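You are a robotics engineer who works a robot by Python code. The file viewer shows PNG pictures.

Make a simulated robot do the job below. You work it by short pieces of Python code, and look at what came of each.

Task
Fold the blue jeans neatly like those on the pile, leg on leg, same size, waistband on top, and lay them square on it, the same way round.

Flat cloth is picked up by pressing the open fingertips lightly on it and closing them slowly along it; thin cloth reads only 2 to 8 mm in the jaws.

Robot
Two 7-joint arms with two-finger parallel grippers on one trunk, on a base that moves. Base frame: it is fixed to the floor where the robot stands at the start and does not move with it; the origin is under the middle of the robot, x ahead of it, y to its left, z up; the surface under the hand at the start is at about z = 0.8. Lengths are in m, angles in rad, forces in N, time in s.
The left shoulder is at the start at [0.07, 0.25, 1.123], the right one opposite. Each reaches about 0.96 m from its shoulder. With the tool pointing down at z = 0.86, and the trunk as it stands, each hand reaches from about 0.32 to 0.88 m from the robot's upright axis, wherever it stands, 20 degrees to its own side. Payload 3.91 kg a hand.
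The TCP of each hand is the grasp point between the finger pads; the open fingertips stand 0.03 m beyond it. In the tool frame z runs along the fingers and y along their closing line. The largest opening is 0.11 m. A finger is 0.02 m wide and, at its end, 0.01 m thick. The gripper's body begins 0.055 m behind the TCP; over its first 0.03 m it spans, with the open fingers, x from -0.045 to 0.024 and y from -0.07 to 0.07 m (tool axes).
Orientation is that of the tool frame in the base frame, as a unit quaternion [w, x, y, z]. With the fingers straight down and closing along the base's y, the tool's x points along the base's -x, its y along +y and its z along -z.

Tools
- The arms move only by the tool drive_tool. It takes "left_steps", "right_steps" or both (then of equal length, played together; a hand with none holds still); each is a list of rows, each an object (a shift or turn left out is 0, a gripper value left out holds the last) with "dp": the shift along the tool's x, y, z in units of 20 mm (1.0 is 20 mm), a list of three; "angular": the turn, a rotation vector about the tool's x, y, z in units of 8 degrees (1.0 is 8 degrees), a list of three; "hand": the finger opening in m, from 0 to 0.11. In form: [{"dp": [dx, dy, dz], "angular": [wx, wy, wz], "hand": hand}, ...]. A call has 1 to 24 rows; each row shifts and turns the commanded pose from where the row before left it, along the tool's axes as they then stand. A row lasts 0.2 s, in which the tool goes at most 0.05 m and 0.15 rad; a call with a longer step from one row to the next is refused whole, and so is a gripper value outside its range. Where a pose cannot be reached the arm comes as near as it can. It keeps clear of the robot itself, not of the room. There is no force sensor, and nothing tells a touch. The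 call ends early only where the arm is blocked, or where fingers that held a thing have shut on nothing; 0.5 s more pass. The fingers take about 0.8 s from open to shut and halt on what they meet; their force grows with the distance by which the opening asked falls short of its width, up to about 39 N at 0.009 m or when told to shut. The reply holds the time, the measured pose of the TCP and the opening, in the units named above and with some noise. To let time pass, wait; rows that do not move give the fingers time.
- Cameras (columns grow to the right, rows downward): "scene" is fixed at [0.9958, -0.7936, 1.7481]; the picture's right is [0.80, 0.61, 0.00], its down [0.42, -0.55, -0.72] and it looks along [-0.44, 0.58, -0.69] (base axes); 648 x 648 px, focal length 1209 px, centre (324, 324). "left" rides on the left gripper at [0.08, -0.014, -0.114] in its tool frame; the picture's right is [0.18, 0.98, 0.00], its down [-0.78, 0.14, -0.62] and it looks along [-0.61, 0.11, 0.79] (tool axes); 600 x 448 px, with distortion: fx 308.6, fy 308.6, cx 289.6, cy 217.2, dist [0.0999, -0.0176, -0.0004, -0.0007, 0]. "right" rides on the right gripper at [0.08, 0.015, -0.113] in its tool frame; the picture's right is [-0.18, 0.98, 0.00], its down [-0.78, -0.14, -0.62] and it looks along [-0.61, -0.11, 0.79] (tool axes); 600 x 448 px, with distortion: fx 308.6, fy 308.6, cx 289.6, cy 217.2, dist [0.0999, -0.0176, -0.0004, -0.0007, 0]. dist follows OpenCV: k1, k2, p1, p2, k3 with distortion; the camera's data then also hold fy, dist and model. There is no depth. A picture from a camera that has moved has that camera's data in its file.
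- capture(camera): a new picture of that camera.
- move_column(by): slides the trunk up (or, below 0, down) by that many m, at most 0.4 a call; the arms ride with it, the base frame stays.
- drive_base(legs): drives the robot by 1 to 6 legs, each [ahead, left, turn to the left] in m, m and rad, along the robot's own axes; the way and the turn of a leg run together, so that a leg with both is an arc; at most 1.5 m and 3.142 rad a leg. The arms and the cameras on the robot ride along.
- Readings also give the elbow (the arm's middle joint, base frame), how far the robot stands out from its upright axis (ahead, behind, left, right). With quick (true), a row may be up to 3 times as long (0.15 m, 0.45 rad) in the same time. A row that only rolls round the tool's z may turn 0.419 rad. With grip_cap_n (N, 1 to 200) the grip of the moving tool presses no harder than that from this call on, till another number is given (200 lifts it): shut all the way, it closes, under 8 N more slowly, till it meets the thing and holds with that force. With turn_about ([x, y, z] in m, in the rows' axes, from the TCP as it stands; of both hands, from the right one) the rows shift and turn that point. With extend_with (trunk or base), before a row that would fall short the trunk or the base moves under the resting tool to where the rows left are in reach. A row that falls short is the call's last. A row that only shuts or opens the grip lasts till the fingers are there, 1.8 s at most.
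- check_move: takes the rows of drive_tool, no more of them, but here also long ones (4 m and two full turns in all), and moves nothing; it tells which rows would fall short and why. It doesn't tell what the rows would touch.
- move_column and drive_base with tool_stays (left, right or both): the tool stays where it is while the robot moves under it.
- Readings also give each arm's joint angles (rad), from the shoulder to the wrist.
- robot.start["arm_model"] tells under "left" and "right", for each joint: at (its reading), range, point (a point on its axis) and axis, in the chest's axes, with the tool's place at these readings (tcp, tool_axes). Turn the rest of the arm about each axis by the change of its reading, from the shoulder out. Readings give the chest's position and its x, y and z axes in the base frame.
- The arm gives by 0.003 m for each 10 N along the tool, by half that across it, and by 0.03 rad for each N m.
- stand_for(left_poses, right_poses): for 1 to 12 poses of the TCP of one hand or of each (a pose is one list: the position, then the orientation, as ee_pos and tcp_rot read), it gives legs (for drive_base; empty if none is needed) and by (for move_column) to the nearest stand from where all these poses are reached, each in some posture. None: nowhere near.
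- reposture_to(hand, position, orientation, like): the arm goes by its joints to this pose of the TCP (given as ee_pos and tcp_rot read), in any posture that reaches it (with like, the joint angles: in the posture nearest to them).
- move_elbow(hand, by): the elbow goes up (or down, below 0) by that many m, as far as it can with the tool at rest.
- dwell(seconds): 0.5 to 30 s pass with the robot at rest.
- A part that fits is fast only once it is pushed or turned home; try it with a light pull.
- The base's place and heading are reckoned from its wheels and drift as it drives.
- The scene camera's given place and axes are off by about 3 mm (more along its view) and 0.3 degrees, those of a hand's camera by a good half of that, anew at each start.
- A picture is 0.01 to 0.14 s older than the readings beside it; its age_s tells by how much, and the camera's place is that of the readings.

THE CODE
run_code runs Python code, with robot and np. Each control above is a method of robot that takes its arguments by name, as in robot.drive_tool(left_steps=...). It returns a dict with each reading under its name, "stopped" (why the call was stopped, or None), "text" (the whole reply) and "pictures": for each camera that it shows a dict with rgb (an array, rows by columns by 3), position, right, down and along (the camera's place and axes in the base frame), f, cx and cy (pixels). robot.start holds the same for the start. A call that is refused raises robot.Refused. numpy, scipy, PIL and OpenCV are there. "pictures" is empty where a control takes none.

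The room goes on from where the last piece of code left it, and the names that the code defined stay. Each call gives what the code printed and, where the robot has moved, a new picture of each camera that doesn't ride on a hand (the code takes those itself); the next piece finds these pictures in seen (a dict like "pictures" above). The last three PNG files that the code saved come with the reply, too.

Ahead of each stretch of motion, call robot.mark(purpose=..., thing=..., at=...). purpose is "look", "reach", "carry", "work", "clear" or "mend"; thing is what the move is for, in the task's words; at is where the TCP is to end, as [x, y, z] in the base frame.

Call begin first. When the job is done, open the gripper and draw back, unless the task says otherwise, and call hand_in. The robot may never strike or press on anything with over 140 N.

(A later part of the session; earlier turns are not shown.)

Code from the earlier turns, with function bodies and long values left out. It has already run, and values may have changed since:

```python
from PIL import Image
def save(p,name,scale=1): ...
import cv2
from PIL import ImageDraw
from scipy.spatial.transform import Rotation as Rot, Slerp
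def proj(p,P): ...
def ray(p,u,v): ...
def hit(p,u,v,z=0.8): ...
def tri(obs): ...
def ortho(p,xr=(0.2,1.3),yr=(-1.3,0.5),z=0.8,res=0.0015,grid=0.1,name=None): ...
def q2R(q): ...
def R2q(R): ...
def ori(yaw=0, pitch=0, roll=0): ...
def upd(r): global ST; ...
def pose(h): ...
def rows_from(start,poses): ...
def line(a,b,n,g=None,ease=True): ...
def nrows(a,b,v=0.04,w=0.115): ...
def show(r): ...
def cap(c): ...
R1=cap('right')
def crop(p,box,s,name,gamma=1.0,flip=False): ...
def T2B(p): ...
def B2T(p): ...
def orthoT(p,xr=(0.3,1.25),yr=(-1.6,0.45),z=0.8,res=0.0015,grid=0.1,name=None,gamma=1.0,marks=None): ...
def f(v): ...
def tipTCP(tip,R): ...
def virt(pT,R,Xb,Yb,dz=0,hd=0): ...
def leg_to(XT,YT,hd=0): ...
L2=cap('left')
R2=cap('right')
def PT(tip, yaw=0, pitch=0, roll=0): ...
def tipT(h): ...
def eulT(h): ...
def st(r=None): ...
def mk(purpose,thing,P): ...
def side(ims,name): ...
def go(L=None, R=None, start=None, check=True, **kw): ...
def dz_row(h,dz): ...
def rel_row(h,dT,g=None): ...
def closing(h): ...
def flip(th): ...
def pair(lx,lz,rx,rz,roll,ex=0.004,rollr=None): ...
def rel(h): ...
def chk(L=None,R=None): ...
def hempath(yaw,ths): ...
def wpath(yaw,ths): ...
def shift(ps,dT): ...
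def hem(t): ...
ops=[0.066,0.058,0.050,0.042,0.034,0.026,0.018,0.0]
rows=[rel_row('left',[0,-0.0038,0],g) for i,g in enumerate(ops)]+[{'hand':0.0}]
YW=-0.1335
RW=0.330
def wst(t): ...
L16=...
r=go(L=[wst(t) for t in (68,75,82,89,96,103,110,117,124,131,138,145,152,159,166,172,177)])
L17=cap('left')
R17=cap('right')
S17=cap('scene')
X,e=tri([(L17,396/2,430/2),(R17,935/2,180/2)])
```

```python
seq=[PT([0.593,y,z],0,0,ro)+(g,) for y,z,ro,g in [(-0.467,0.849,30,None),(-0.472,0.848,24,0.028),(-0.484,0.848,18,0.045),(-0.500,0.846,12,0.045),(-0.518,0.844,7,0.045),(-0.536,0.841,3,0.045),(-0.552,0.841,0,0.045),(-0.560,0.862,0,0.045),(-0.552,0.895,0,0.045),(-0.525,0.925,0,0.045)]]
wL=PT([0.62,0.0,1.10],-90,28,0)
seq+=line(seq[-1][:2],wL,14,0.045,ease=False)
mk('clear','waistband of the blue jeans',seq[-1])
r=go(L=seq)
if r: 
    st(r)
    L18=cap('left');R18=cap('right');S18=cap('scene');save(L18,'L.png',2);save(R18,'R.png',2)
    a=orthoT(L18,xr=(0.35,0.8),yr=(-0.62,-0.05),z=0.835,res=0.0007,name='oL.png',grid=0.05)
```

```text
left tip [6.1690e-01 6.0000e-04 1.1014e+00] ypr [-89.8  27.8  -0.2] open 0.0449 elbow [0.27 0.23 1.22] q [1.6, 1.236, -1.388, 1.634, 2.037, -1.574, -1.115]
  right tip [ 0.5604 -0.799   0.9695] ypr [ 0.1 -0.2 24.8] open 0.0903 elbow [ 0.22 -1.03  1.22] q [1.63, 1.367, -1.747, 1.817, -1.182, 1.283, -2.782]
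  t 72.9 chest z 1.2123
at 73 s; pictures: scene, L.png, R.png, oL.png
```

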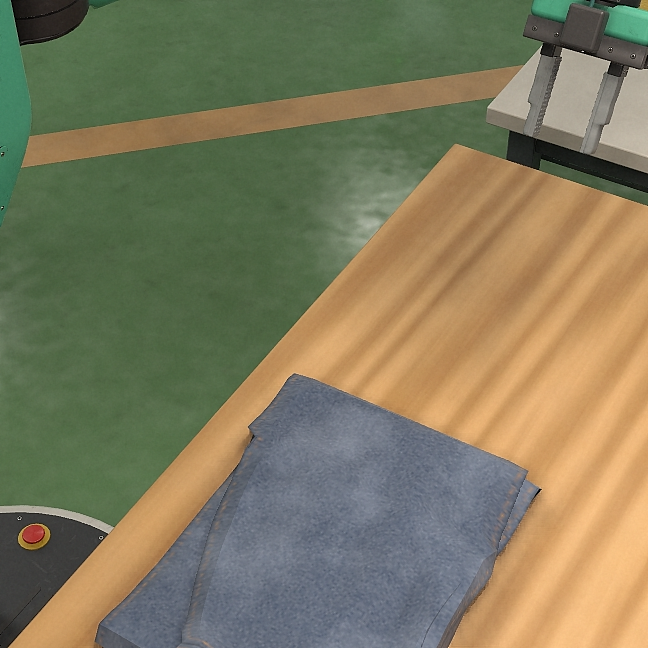

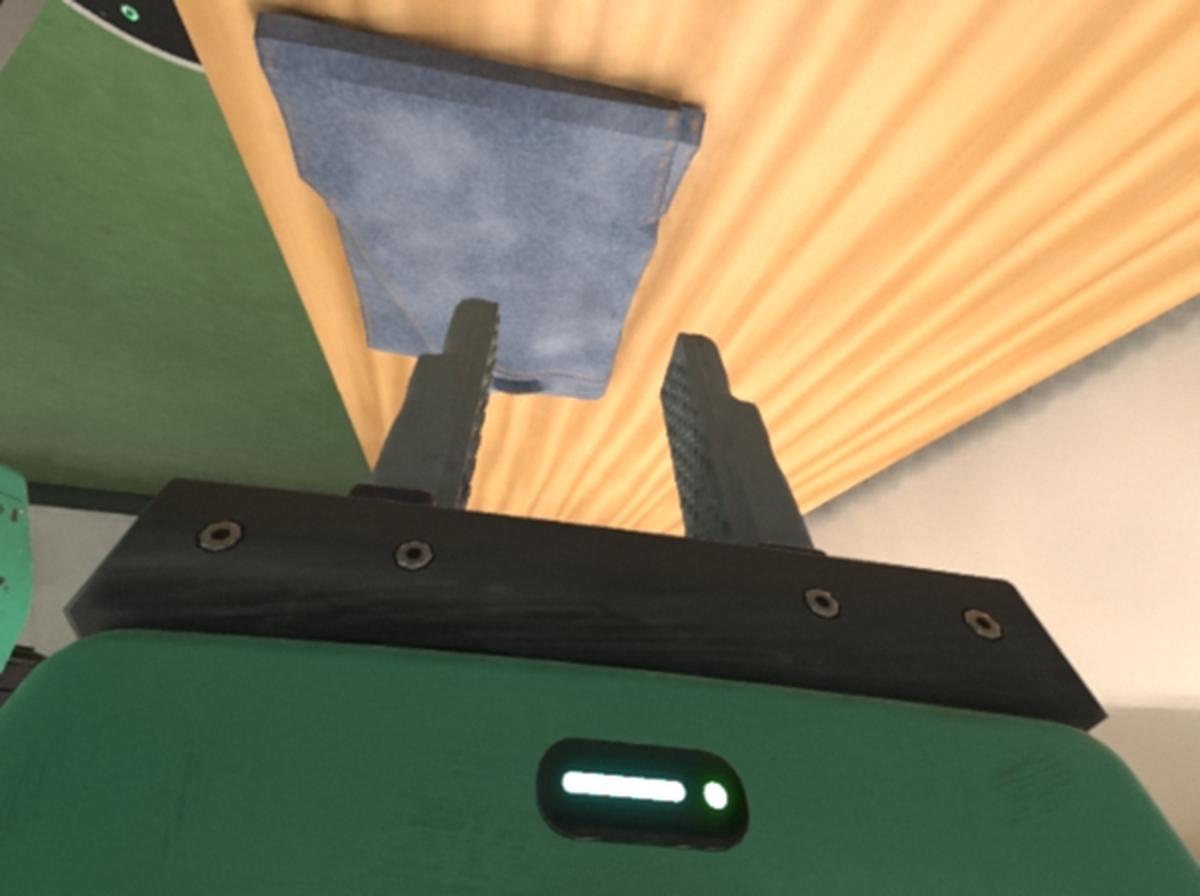

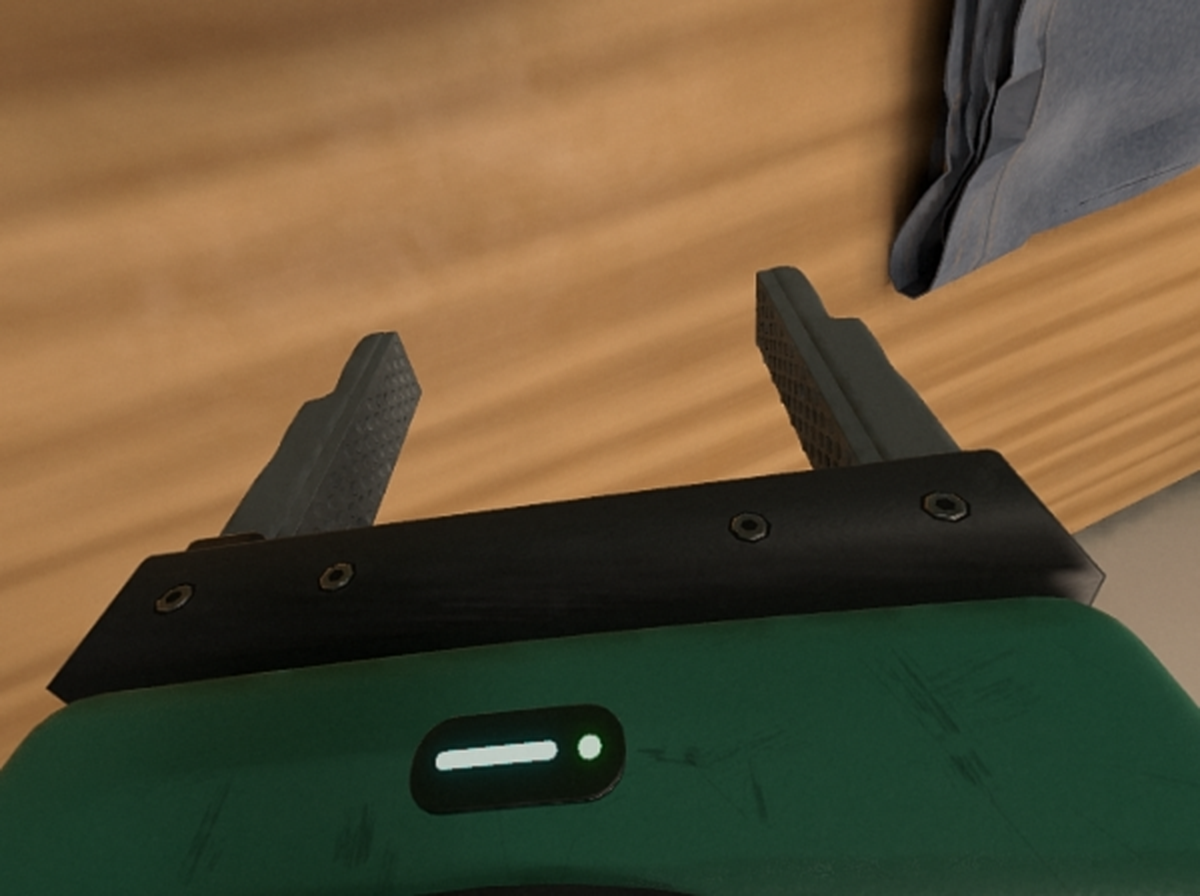

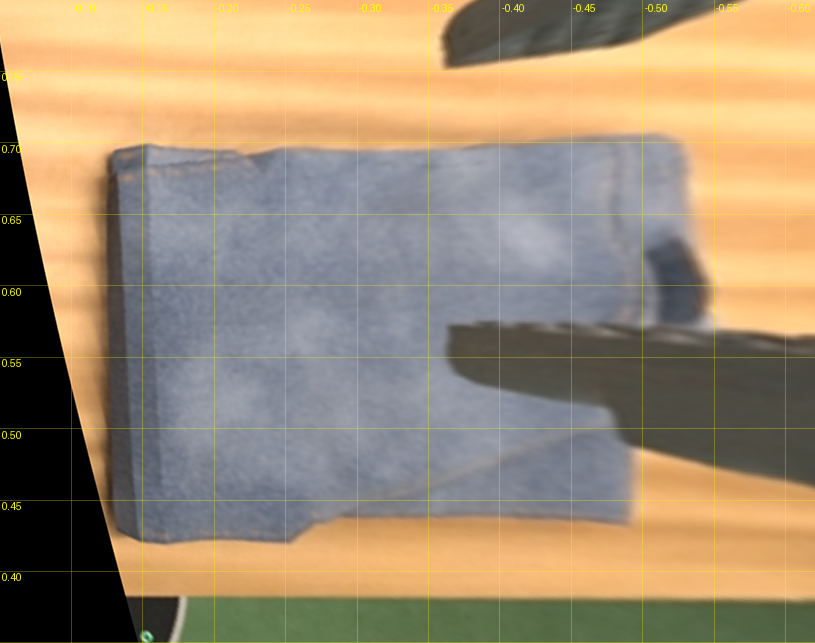

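```python
def wall(p,X=1.16,yr=(-1.8,0.5),zr=(0.7,2.0),res=0.003):
    ys=np.arange(yr[1],yr[0],-res);zs=np.arange(zr[1],zr[0],-res)
    Z,Y=np.meshgrid(zs,ys,indexing='ij')
    P=T2B(np.stack([np.full_like(Z,X),Y,Z],-1).reshape(-1,3)).reshape(Z.shape+(3,))
    uv=proj(p,P);u=uv[...,0].astype(np.float32);v=uv[...,1].astype(np.float32);u[uv[...,2]<=0]=-10
    src=((np.asarray(p['rgb'])/255.)**0.7*255).astype(np.uint8)
    im=Image.fromarray(cv2.remap(src,u,v,cv2.INTER_LINEAR));d=ImageDraw.Draw(im,'RGBA')
    for z in np.arange(0.8,2.0,0.1): r=(zr[1]-z)/res;d.line([(0,r),(im.width,r)],fill=(255,255,0,70));d.text((2,r),'%.1f'%z,fill=(255,255,0))
    for y in np.arange(-1.6,0.5,0.2): c=(yr[1]-y)/res;d.line([(c,0),(c,im.height)],fill=(255,255,0,70));d.text((c,2),'%.1f'%y,fill=(255,255,0))
    return im
ims=[wall(p) for p in (R1,R2,L2,L18)]
o=Image.new('RGB',(ims[0].width*2,ims[0].height*2))
for i,m in enumerate(ims): o.paste(m,((i%2)*m.width,(i//2)*m.height))
o.save('wall.png')
crop(R18,(420,0,600,160),6,'c1.png',0.6)
X,e=tri([(L18,603/2,398/2),(R18,918/2,297/2)]);print('waist corner',B2T(X).round(3),e)
```

```text
waist corner [ 0.705 -0.516  0.836] [np.float64(0.003436537962268742), np.float64(0.003436537962268866)]
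at 73 s; pictures: wall.png, c1.png
```

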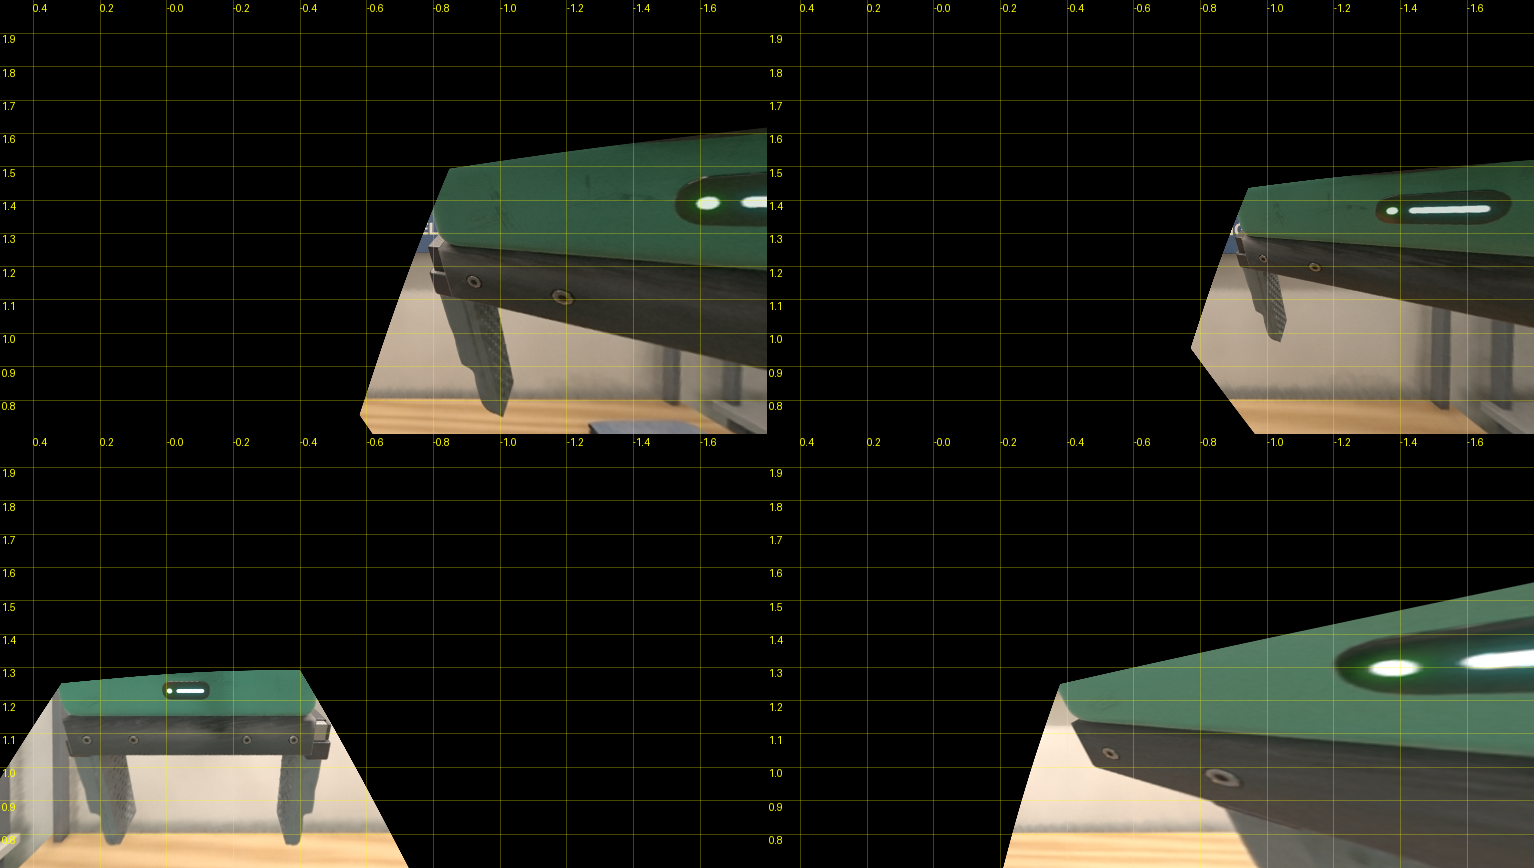

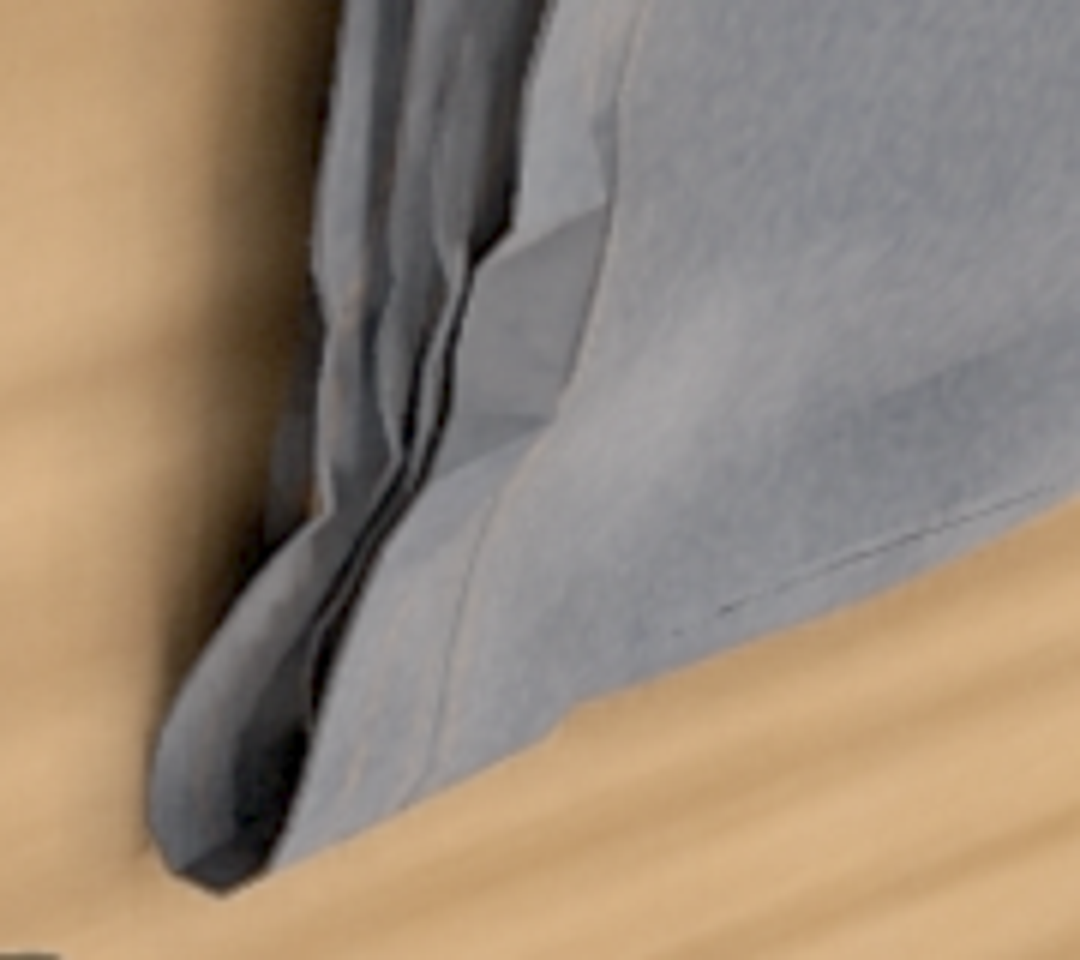

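```python
XG=0.565;YI=-0.447;ZI=0.8205
def scoop(o,g=None,dz=0):
    t=np.arcsin(0.019/(o+0.01))
    return PT([XG,YI-o/2*np.cos(t),ZI-o/2*np.sin(t)+dz],0,0,np.degrees(t))+(g,)
pre=scoop(0.088,dz=0.065)
mk('reach','folded blue jeans',scoop(0.088))
mid=PT([XG,-0.56,0.91],0,0,14)
seq=line(pose('right'),mid,7,0.088,ease=False)+line(mid,pre[:2],3,0.088,ease=False)
r=go(R=seq);st(r)
R19=cap('right');save(R19,'R.png',2)
orthoT(R19,xr=(0.45,0.75),yr=(-0.62,-0.3),z=0.835,res=0.0005,name='oR.png',grid=0.05,gamma=0.7)
```

```text
left tip [6.1670e-01 1.1000e-03 1.1011e+00] ypr [-89.7  27.7  -0.2] open 0.0449 elbow [0.27 0.23 1.22] q [1.637, 1.239, -1.431, 1.637, 2.047, -1.566, -1.115]
  right tip [ 0.5655 -0.489   0.8788] ypr [-0.1 -0.1 11.6] open 0.0873 elbow [ 0.45 -0.87  1.19] q [1.536, 0.654, -1.841, 1.936, -1.646, 1.114, -1.864]
  t 75.5 chest z 1.211
at 76 s; pictures: scene, R.png, oR.png
```

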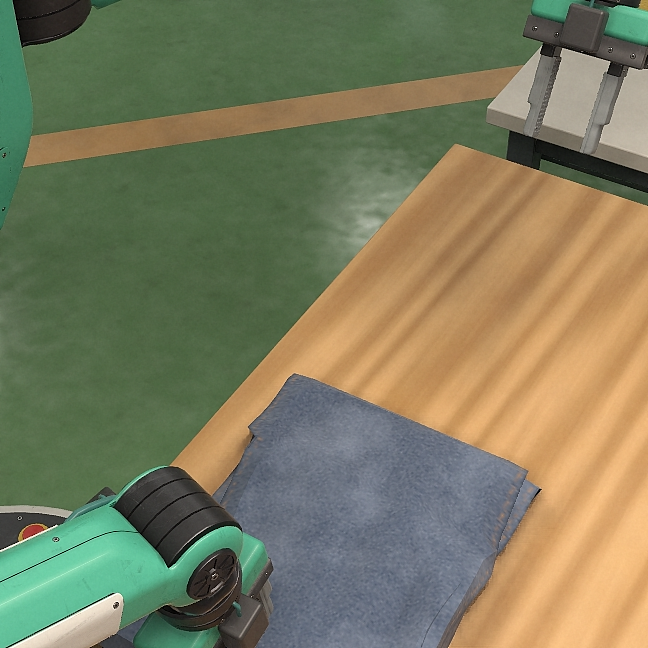

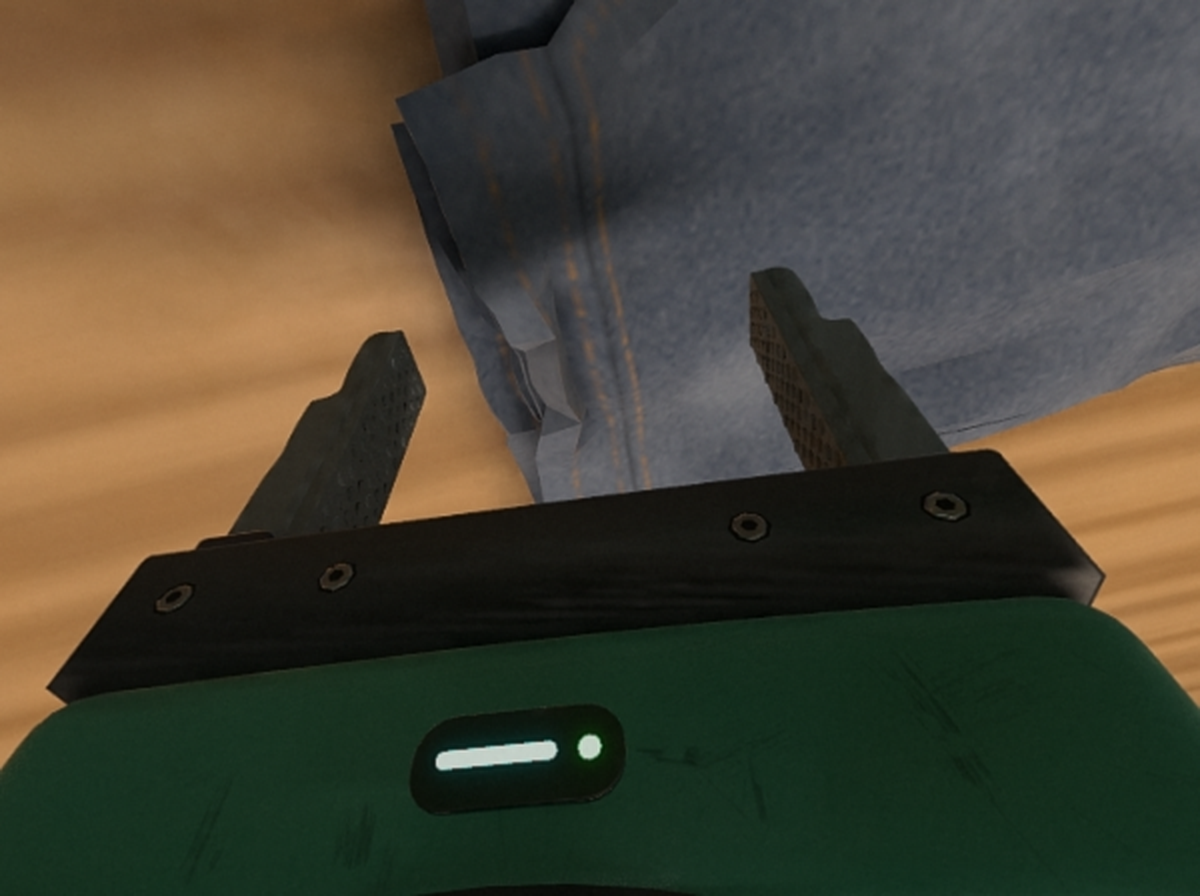

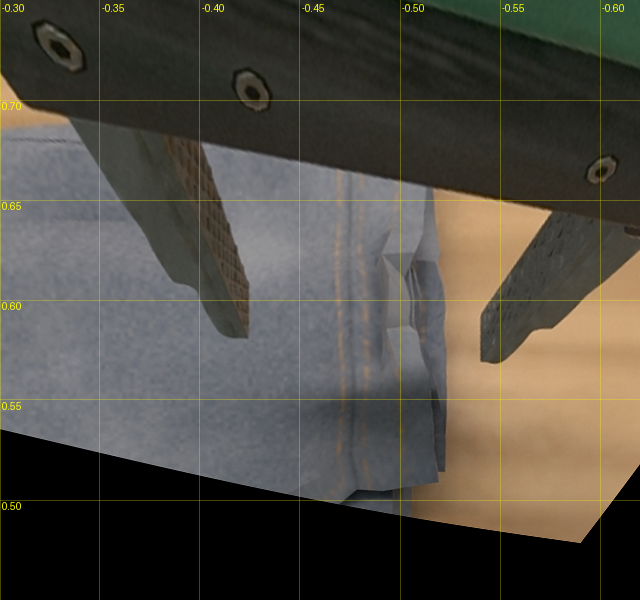

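```python
g=scoop(0.088,dz=-0.0015)
r=go(R=line(pose('right'),g[:2],5));st(r);print('asked',B2T(g[0]+0.03*g[1].apply([0,0,1])).round(4))
R20=cap('right');save(R20,'R.png',2)
```

```text
left tip [0.6164 0.0018 1.1012] ypr [-89.7  27.8  -0.1] open 0.0449 elbow [0.27 0.23 1.22] q [1.639, 1.237, -1.431, 1.635, 2.047, -1.566, -1.115]
  right tip [ 0.5653 -0.4901  0.8126] ypr [-0.1  0.2 11.1] open 0.0873 elbow [ 0.45 -0.86  1.16] q [1.445, 0.621, -1.902, 1.869, -1.745, 1.03, -1.862]
  t 76.9 chest z 1.2105
asked [ 0.565  -0.4902  0.8105]
at 77 s; pictures: scene, R.png
```

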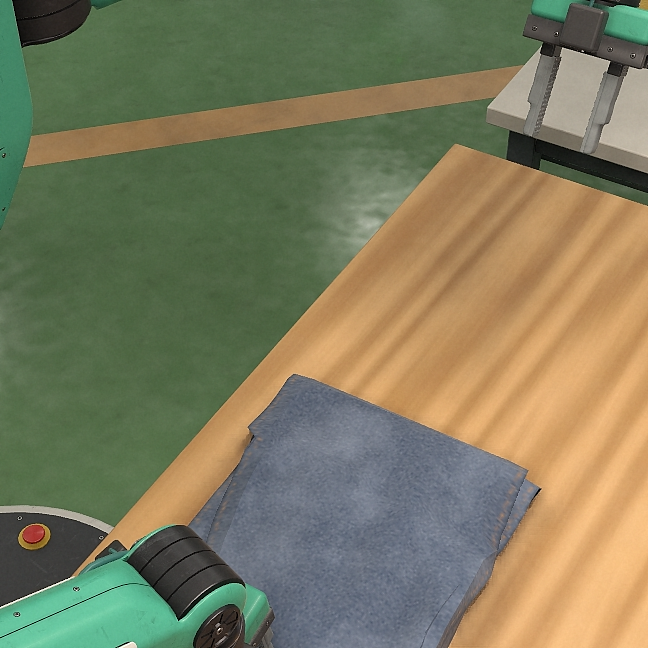

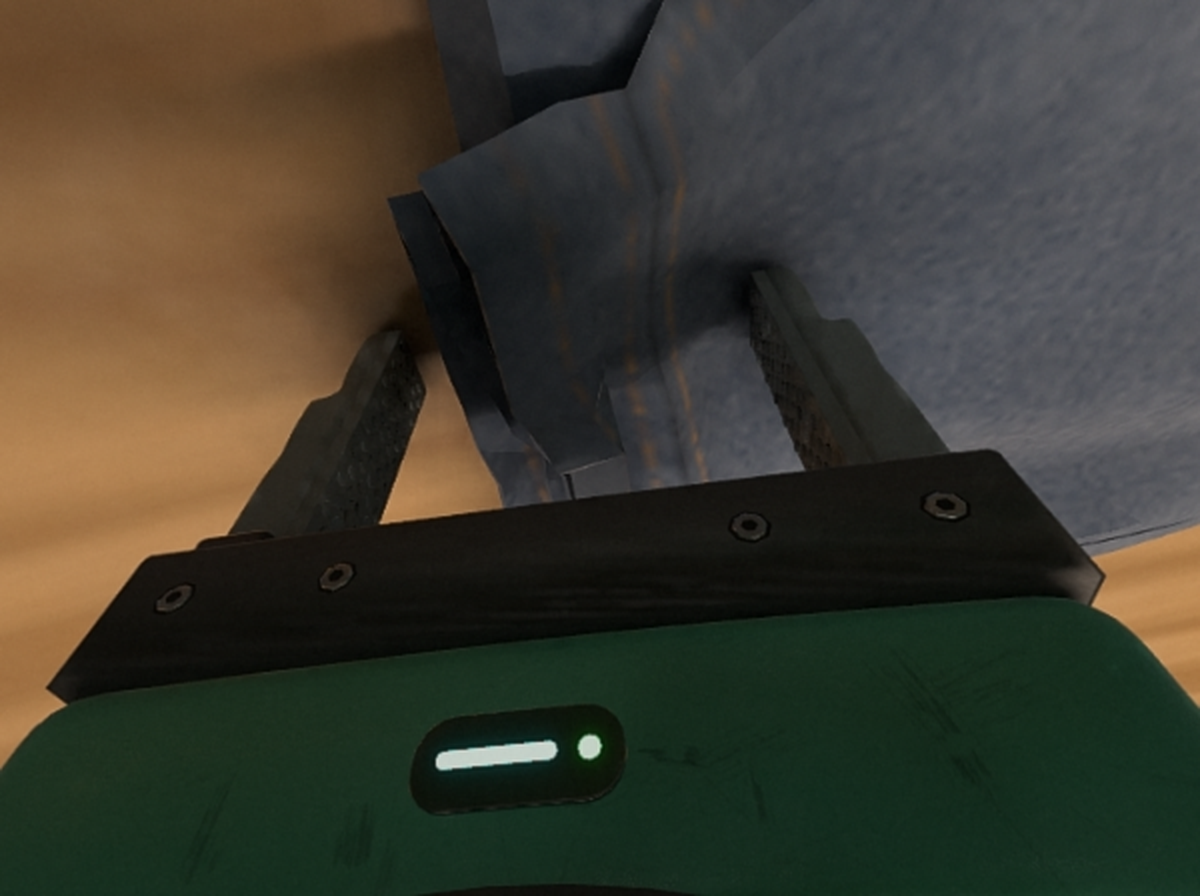

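```python
os_=[0.081,0.074,0.067,0.060,0.053,0.047,0.041,0.036]
prev=[0.088]+os_
seq=[scoop(o,g=(o+po)/2,dz=-0.001) for o,po in zip(os_,prev)]+[scoop(0.034,g=0.028,dz=-0.0005),scoop(0.034,g=0.0,dz=0.0),scoop(0.034,g=0.0,dz=0.0)]
r=go(R=seq,start={'right':g[:2]},grip_cap_n=200);st(r)
CMD=seq[-1][:2]
R21=cap('right');L21=cap('left');save(R21,'R.png',2);crop(L21,(120,0,420,260),4,'c1.png')
```

```text
left tip [0.6166 0.0018 1.1008] ypr [-89.7  27.8  -0.1] open 0.0449 elbow [0.27 0.23 1.23] q [1.634, 1.237, -1.433, 1.635, 2.046, -1.56, -1.117]
  right tip [ 0.5667 -0.4629  0.8178] ypr [-0.2  0.2 25.8] open 0.0157 elbow [ 0.43 -0.88  1.14] q [1.36, 0.688, -1.833, 1.862, -1.667, 0.824, -2.0]
  t 80.4 chest z 1.213
at 80 s; pictures: scene, R.png, c1.png
```

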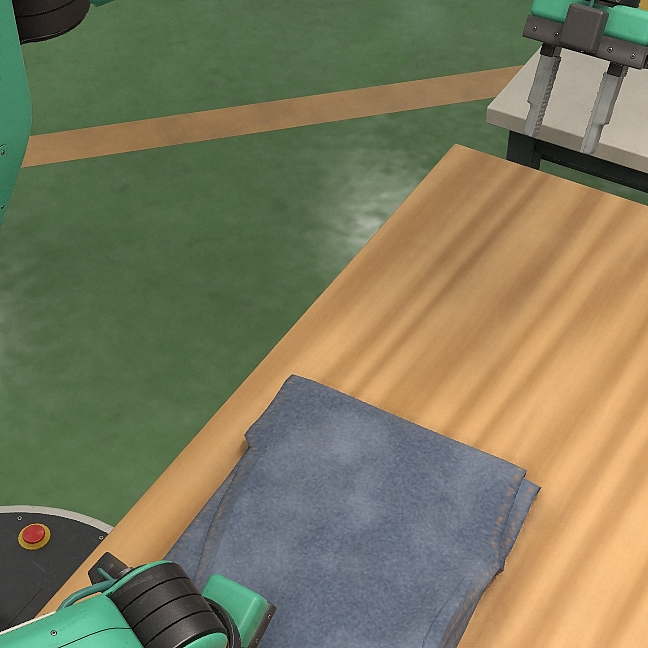

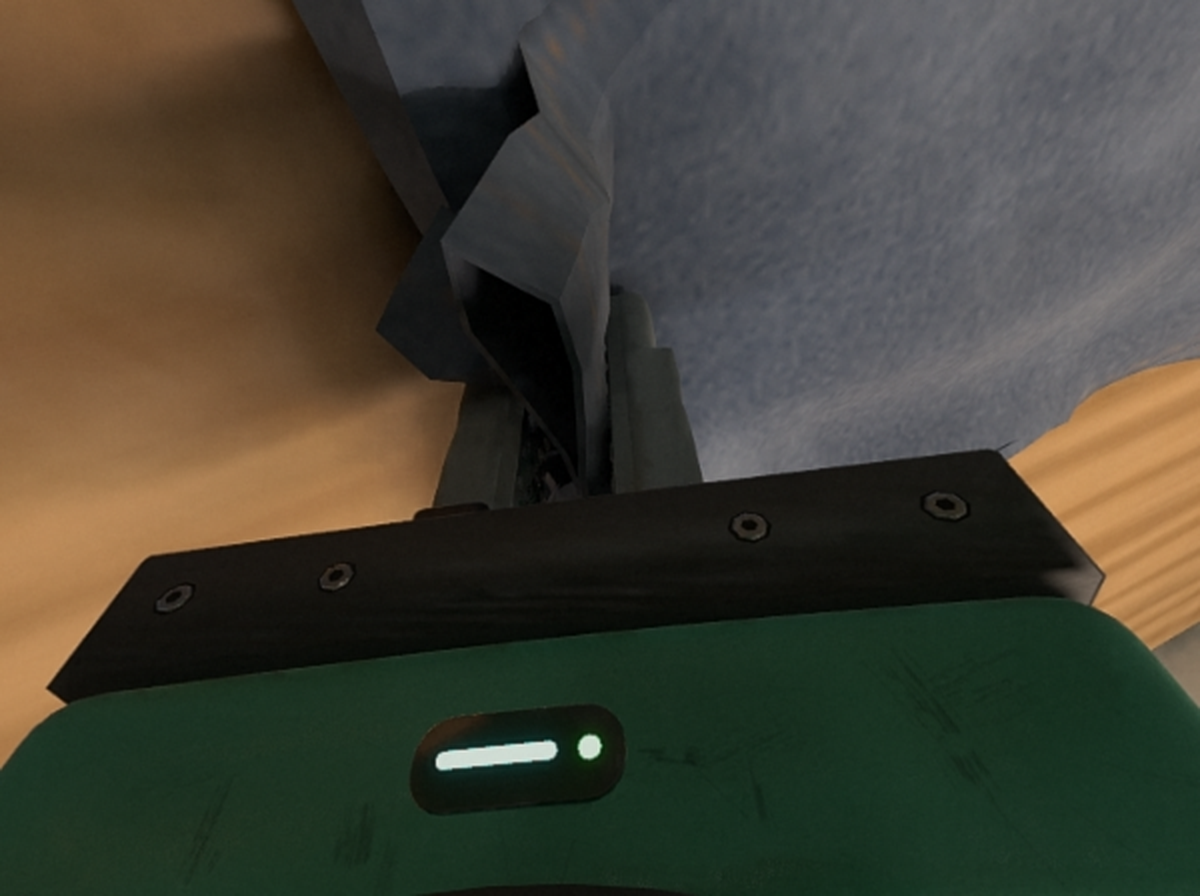

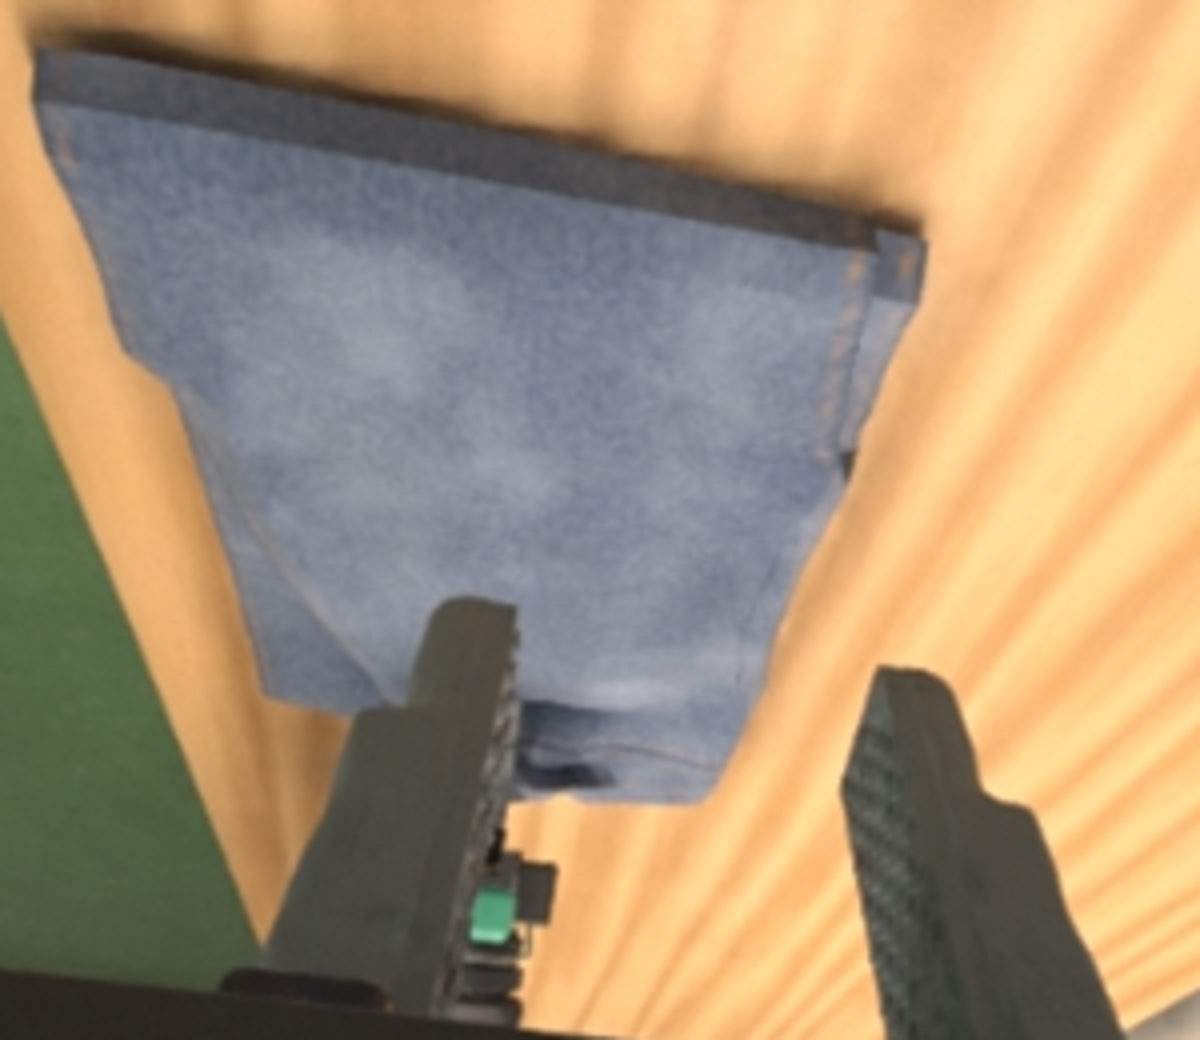

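```python
YA=-0.145;RA=0.315
def lift(t,roll):
    a=np.radians(t);return PT([XG,YA-RA*np.cos(a),0.815+RA*np.sin(a)*0.98],0,0,roll)+(None,)
seq=[lift(1.5,26),lift(4,27),lift(8,28),lift(12.5,29),lift(17,30)]
mk('carry','folded blue jeans',PT([0.71,-1.29,0.86],-90,0,30))
r=go(R=seq,start={'right':CMD});st(r)
R22=cap('right');L22=cap('left');save(R22,'R.png',2);crop(L22,(120,0,420,260),4,'c1.png')
```

```text
left tip [0.6172 0.0018 1.1012] ypr [-89.6  27.8  -0.3] open 0.0449 elbow [0.27 0.23 1.23] q [1.635, 1.239, -1.431, 1.637, 2.046, -1.562, -1.115]
  right tip [ 0.565  -0.4473  0.905 ] ypr [-0.3  0.  29.6] open 0.0146 elbow [ 0.43 -0.89  1.18] q [1.463, 0.726, -1.749, 1.958, -1.55, 0.883, -1.972]
  t 82.6 chest z 1.2127
at 83 s; pictures: scene, R.png, c1.png
```

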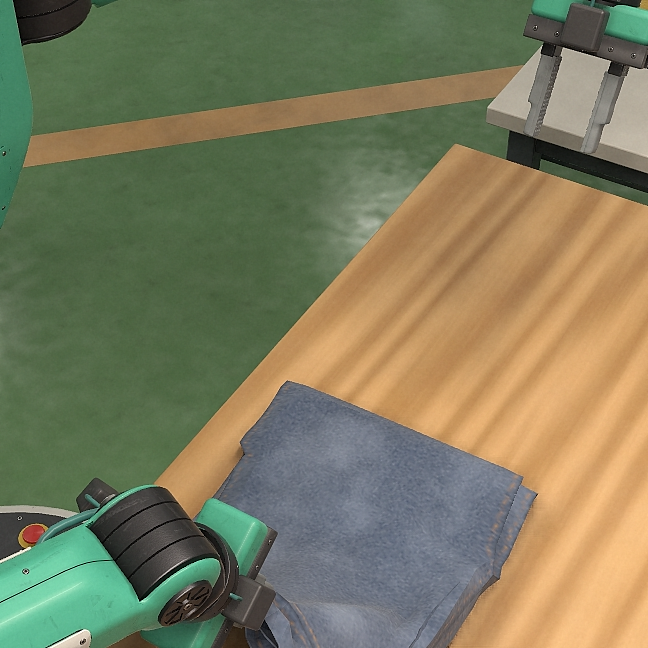

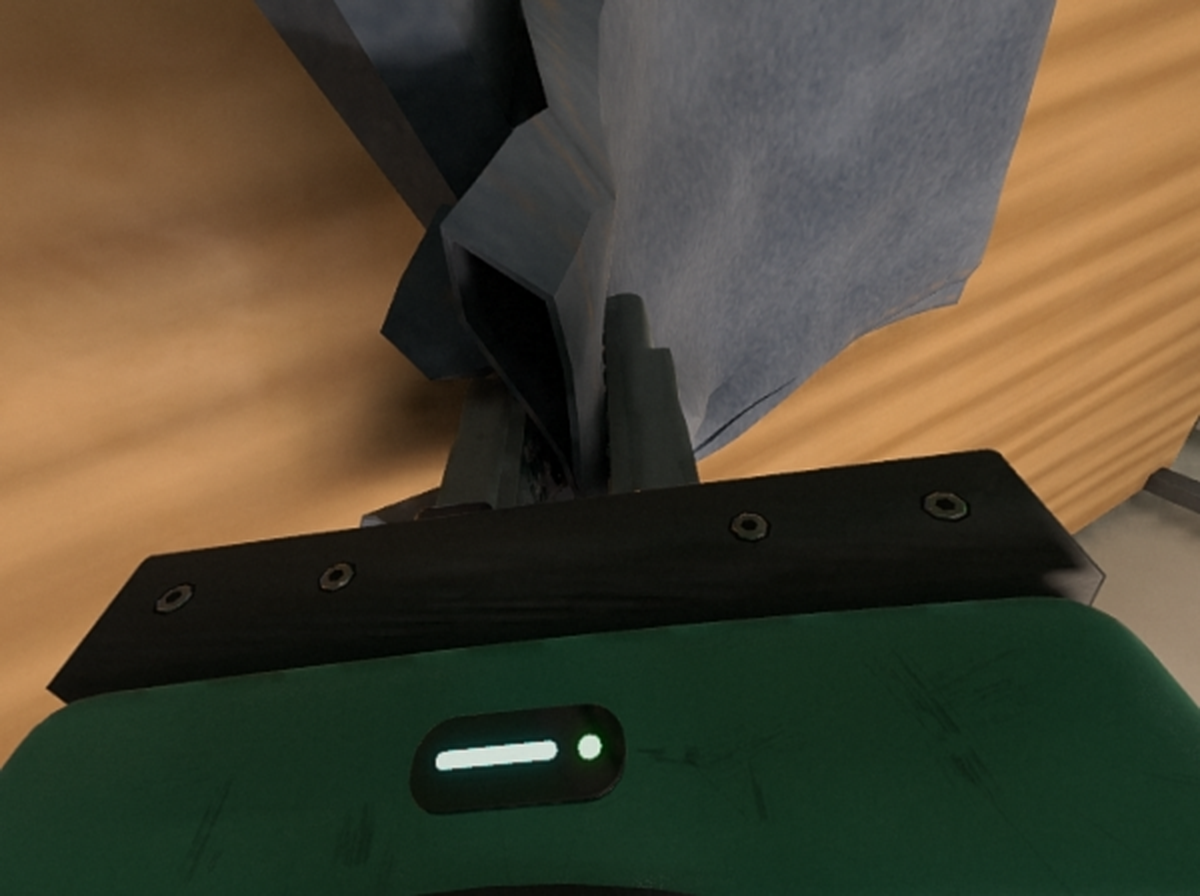

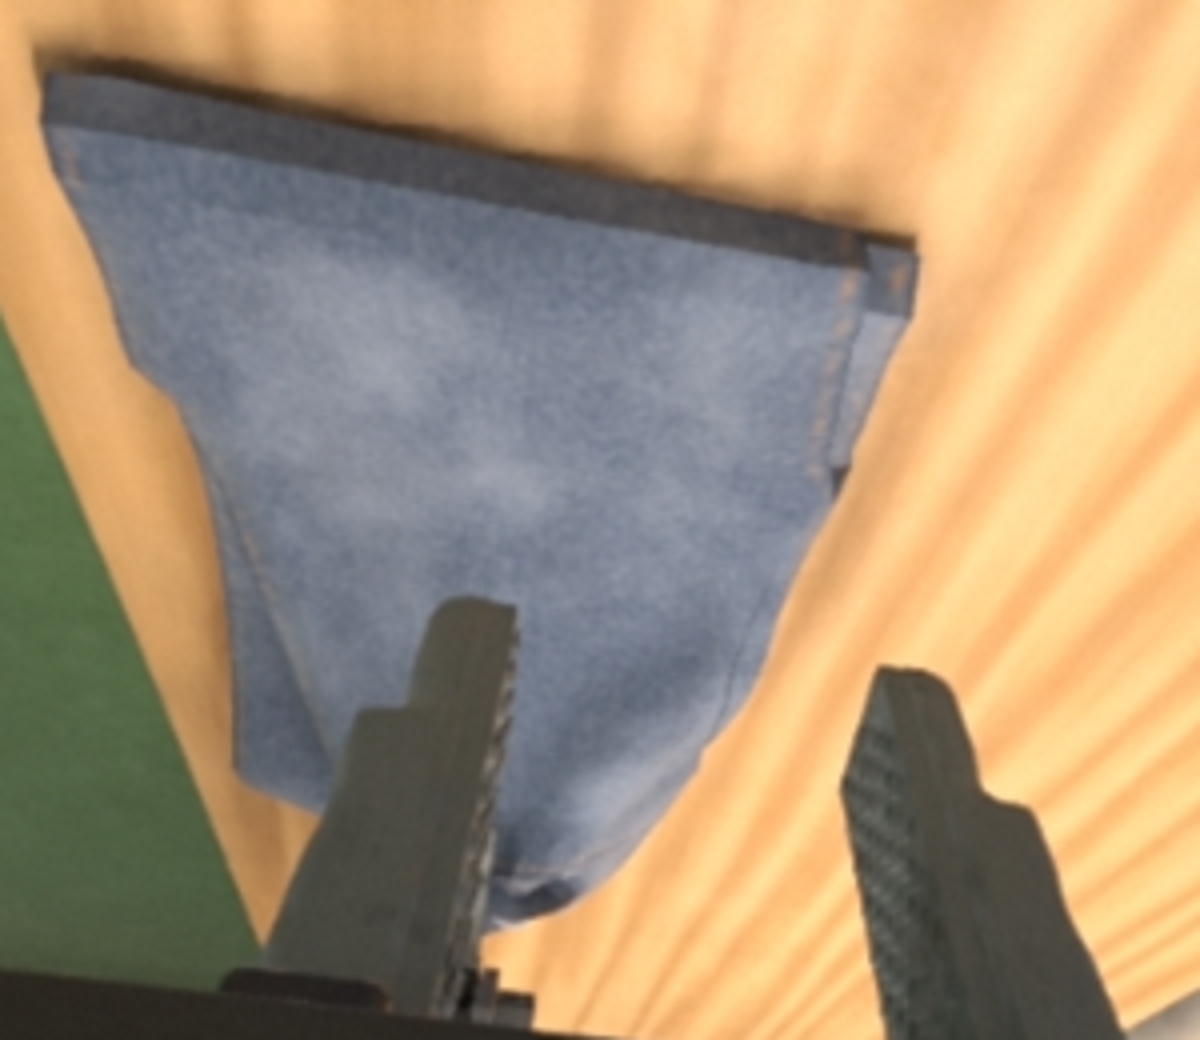

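```python
liftseq=[PT([XG,y,z],0,0,ro)+(None,) for y,z,ro in [(-0.438,0.925,30),(-0.422,0.955,30),(-0.402,0.987,30),(-0.380,1.018,30),(-0.356,1.048,30),(-0.332,1.076,30),(-0.308,1.100,30),(-0.288,1.122,30),(-0.276,1.145,30),(-0.272,1.170,30),(-0.275,1.190,30)]]
tC=PT([0.72,-0.61,1.20],-90,0,35)
def smooth(a,b,n,g=None):
    sl=Slerp([0,1],Rot.concatenate([a[1],b[1]]));out=[]
    for i in range(1,n+1):
        t=0.5-0.5*np.cos(np.pi*i/n);out.append((a[0]*(1-t)+b[0]*t,sl(min(t,1)),g))
    return out
turnseq=smooth(liftseq[-1][:2],tC,18)
chk(R=liftseq+turnseq[1::2])
for Xb,Yb in ((0.15,-1.06),(0.18,-1.06),(0.15,-1.0)):
    d=[Xb-0.051,Yb+0.393,0]
    lay=[PT([1.025,-1.289,1.19],-90,0,45)+(None,)]+[PT([1.025-0.31*np.cos(np.radians(t)),-1.289,0.855+0.30*np.sin(np.radians(t))],-90,0,30+15*t/90)+(None,) for t in (90,70,50,30,15,0)]+[PT([0.62,-1.289,0.87],-90,0,10)+(None,),PT([0.60,-1.289,1.0],-90,0,0)+(None,)]
    print(Xb,Yb);chk(R=[liftseq[-1],turnseq[8],turnseq[-1]]+shift(lay,d))
```

```text
every row is in reach
0.15 -1.06
every row is in reach
0.18 -1.06
every row is in reach
0.15 -1.0
every row is in reach
at 83 s; pictures: scene
```

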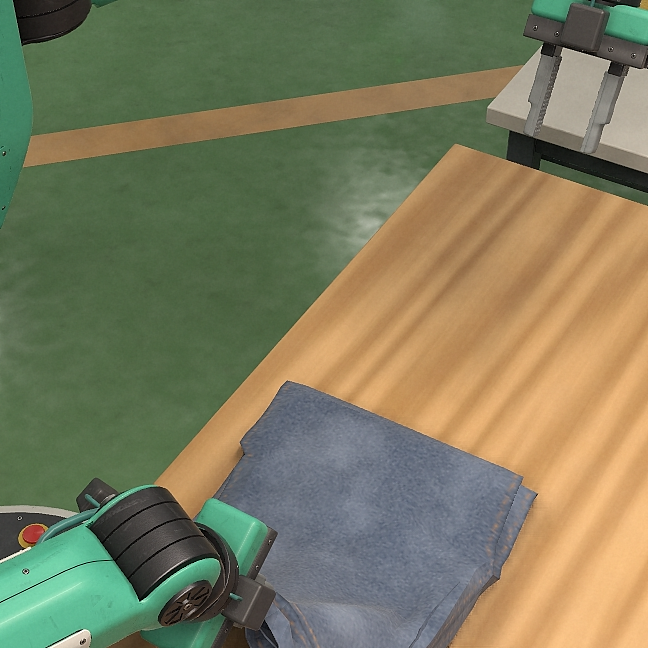

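```python
lp=pose('left')
r=go(R=liftseq,L=[(lp[0],lp[1],0.11)]*len(liftseq));st(r)
R23=cap('right');L23=cap('left');save(R23,'R.png',2);save(L23,'L.png',2)
```

```text
left tip [6.1720e-01 7.0000e-04 1.1012e+00] ypr [-89.6  27.9  -0.4] open 0.1096 elbow [0.27 0.23 1.23] q [1.635, 1.237, -1.431, 1.641, 2.047, -1.562, -1.11]
  right tip [ 0.5641 -0.275   1.1904] ypr [ 0.4  0.1 30. ] open 0.0147 elbow [ 0.49 -0.75  1.32] q [1.85, 0.307, -1.461, 1.709, -1.204, 1.201, -1.724]
  t 86.2 chest z 1.2128
at 87 s; pictures: scene, R.png, L.png
```

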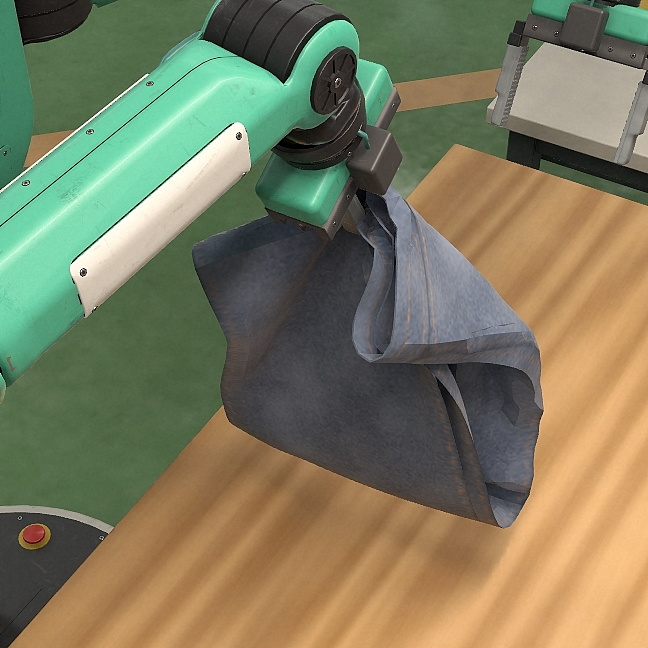

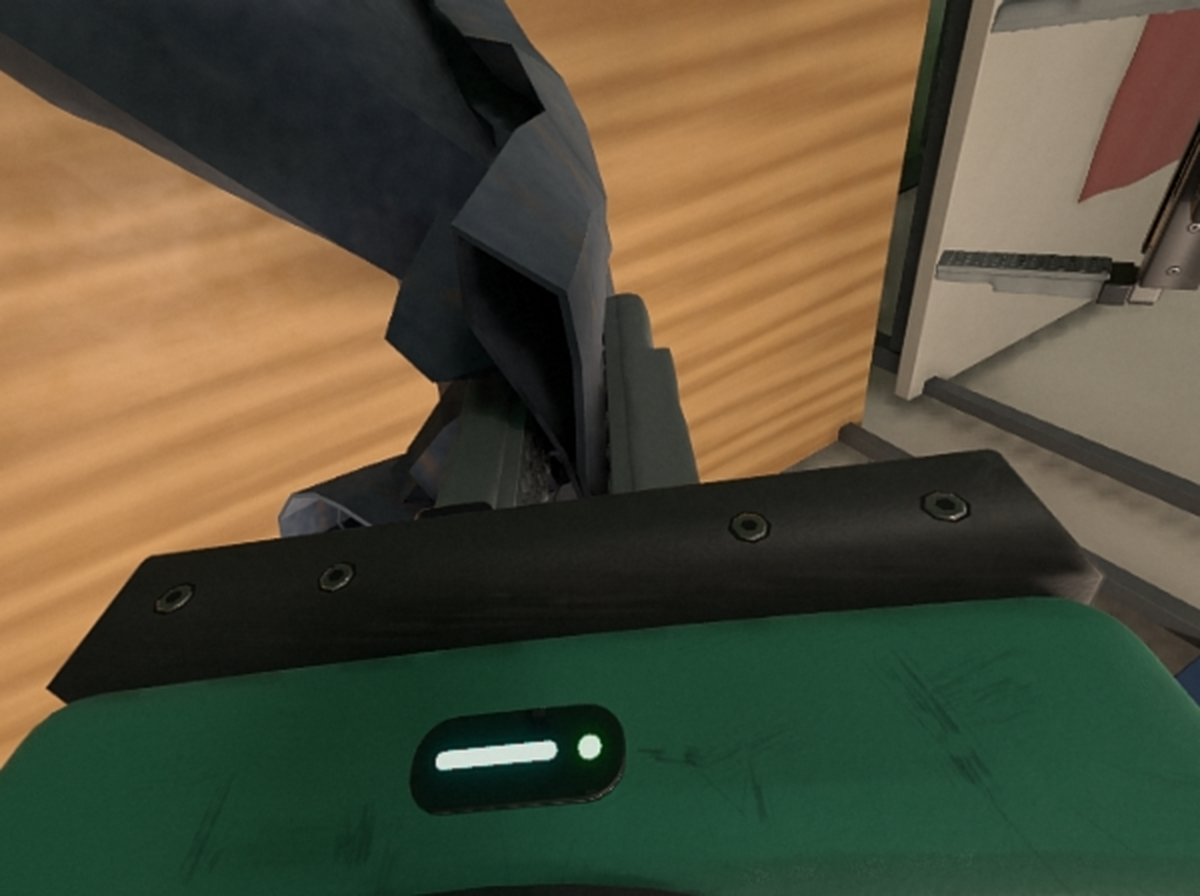

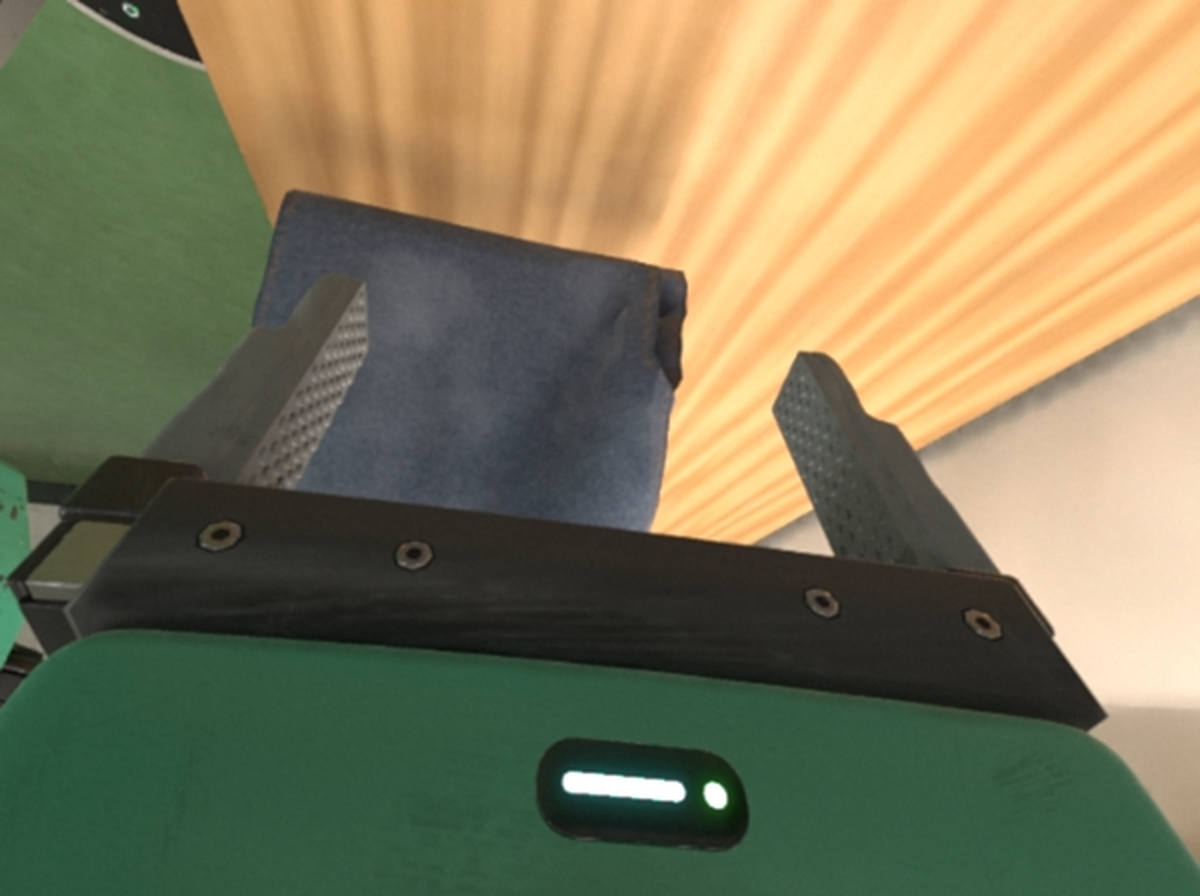

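```python
S23=seen['scene']
for a,b in (((229,418),(292/2,191/2)),((508,526),(683/2,272/2))):
    X,e=tri([(S23,*a),(L23,*b)]);print(B2T(X).round(3),np.round(e,4))
turnseq=smooth(pose('right'),tC,19)
r=go(R=turnseq);st(r)
R24=cap('right');L24=cap('left');save(R24,'R.png',2);save(L24,'L.png',2)
```

```text
[ 0.411 -0.258  0.849] [0.0053 0.0053]
[ 0.711 -0.245  0.865] [0.0082 0.0082]
  left tip [6.1680e-01 3.0000e-04 1.1021e+00] ypr [-89.6  27.9  -0.4] open 0.1096 elbow [0.27 0.23 1.23] q [1.637, 1.239, -1.429, 1.639, 2.049, -1.566, -1.112]
  right tip [ 0.7181 -0.611   1.1997] ypr [-90.1  -0.1  34.9] open 0.0138 elbow [ 0.38 -0.92  1.35] q [2.068, 0.796, -1.765, 1.841, -1.726, 1.325, -0.501]
  t 93.4 chest z 1.212
at 94 s; pictures: scene, R.png, L.png
```

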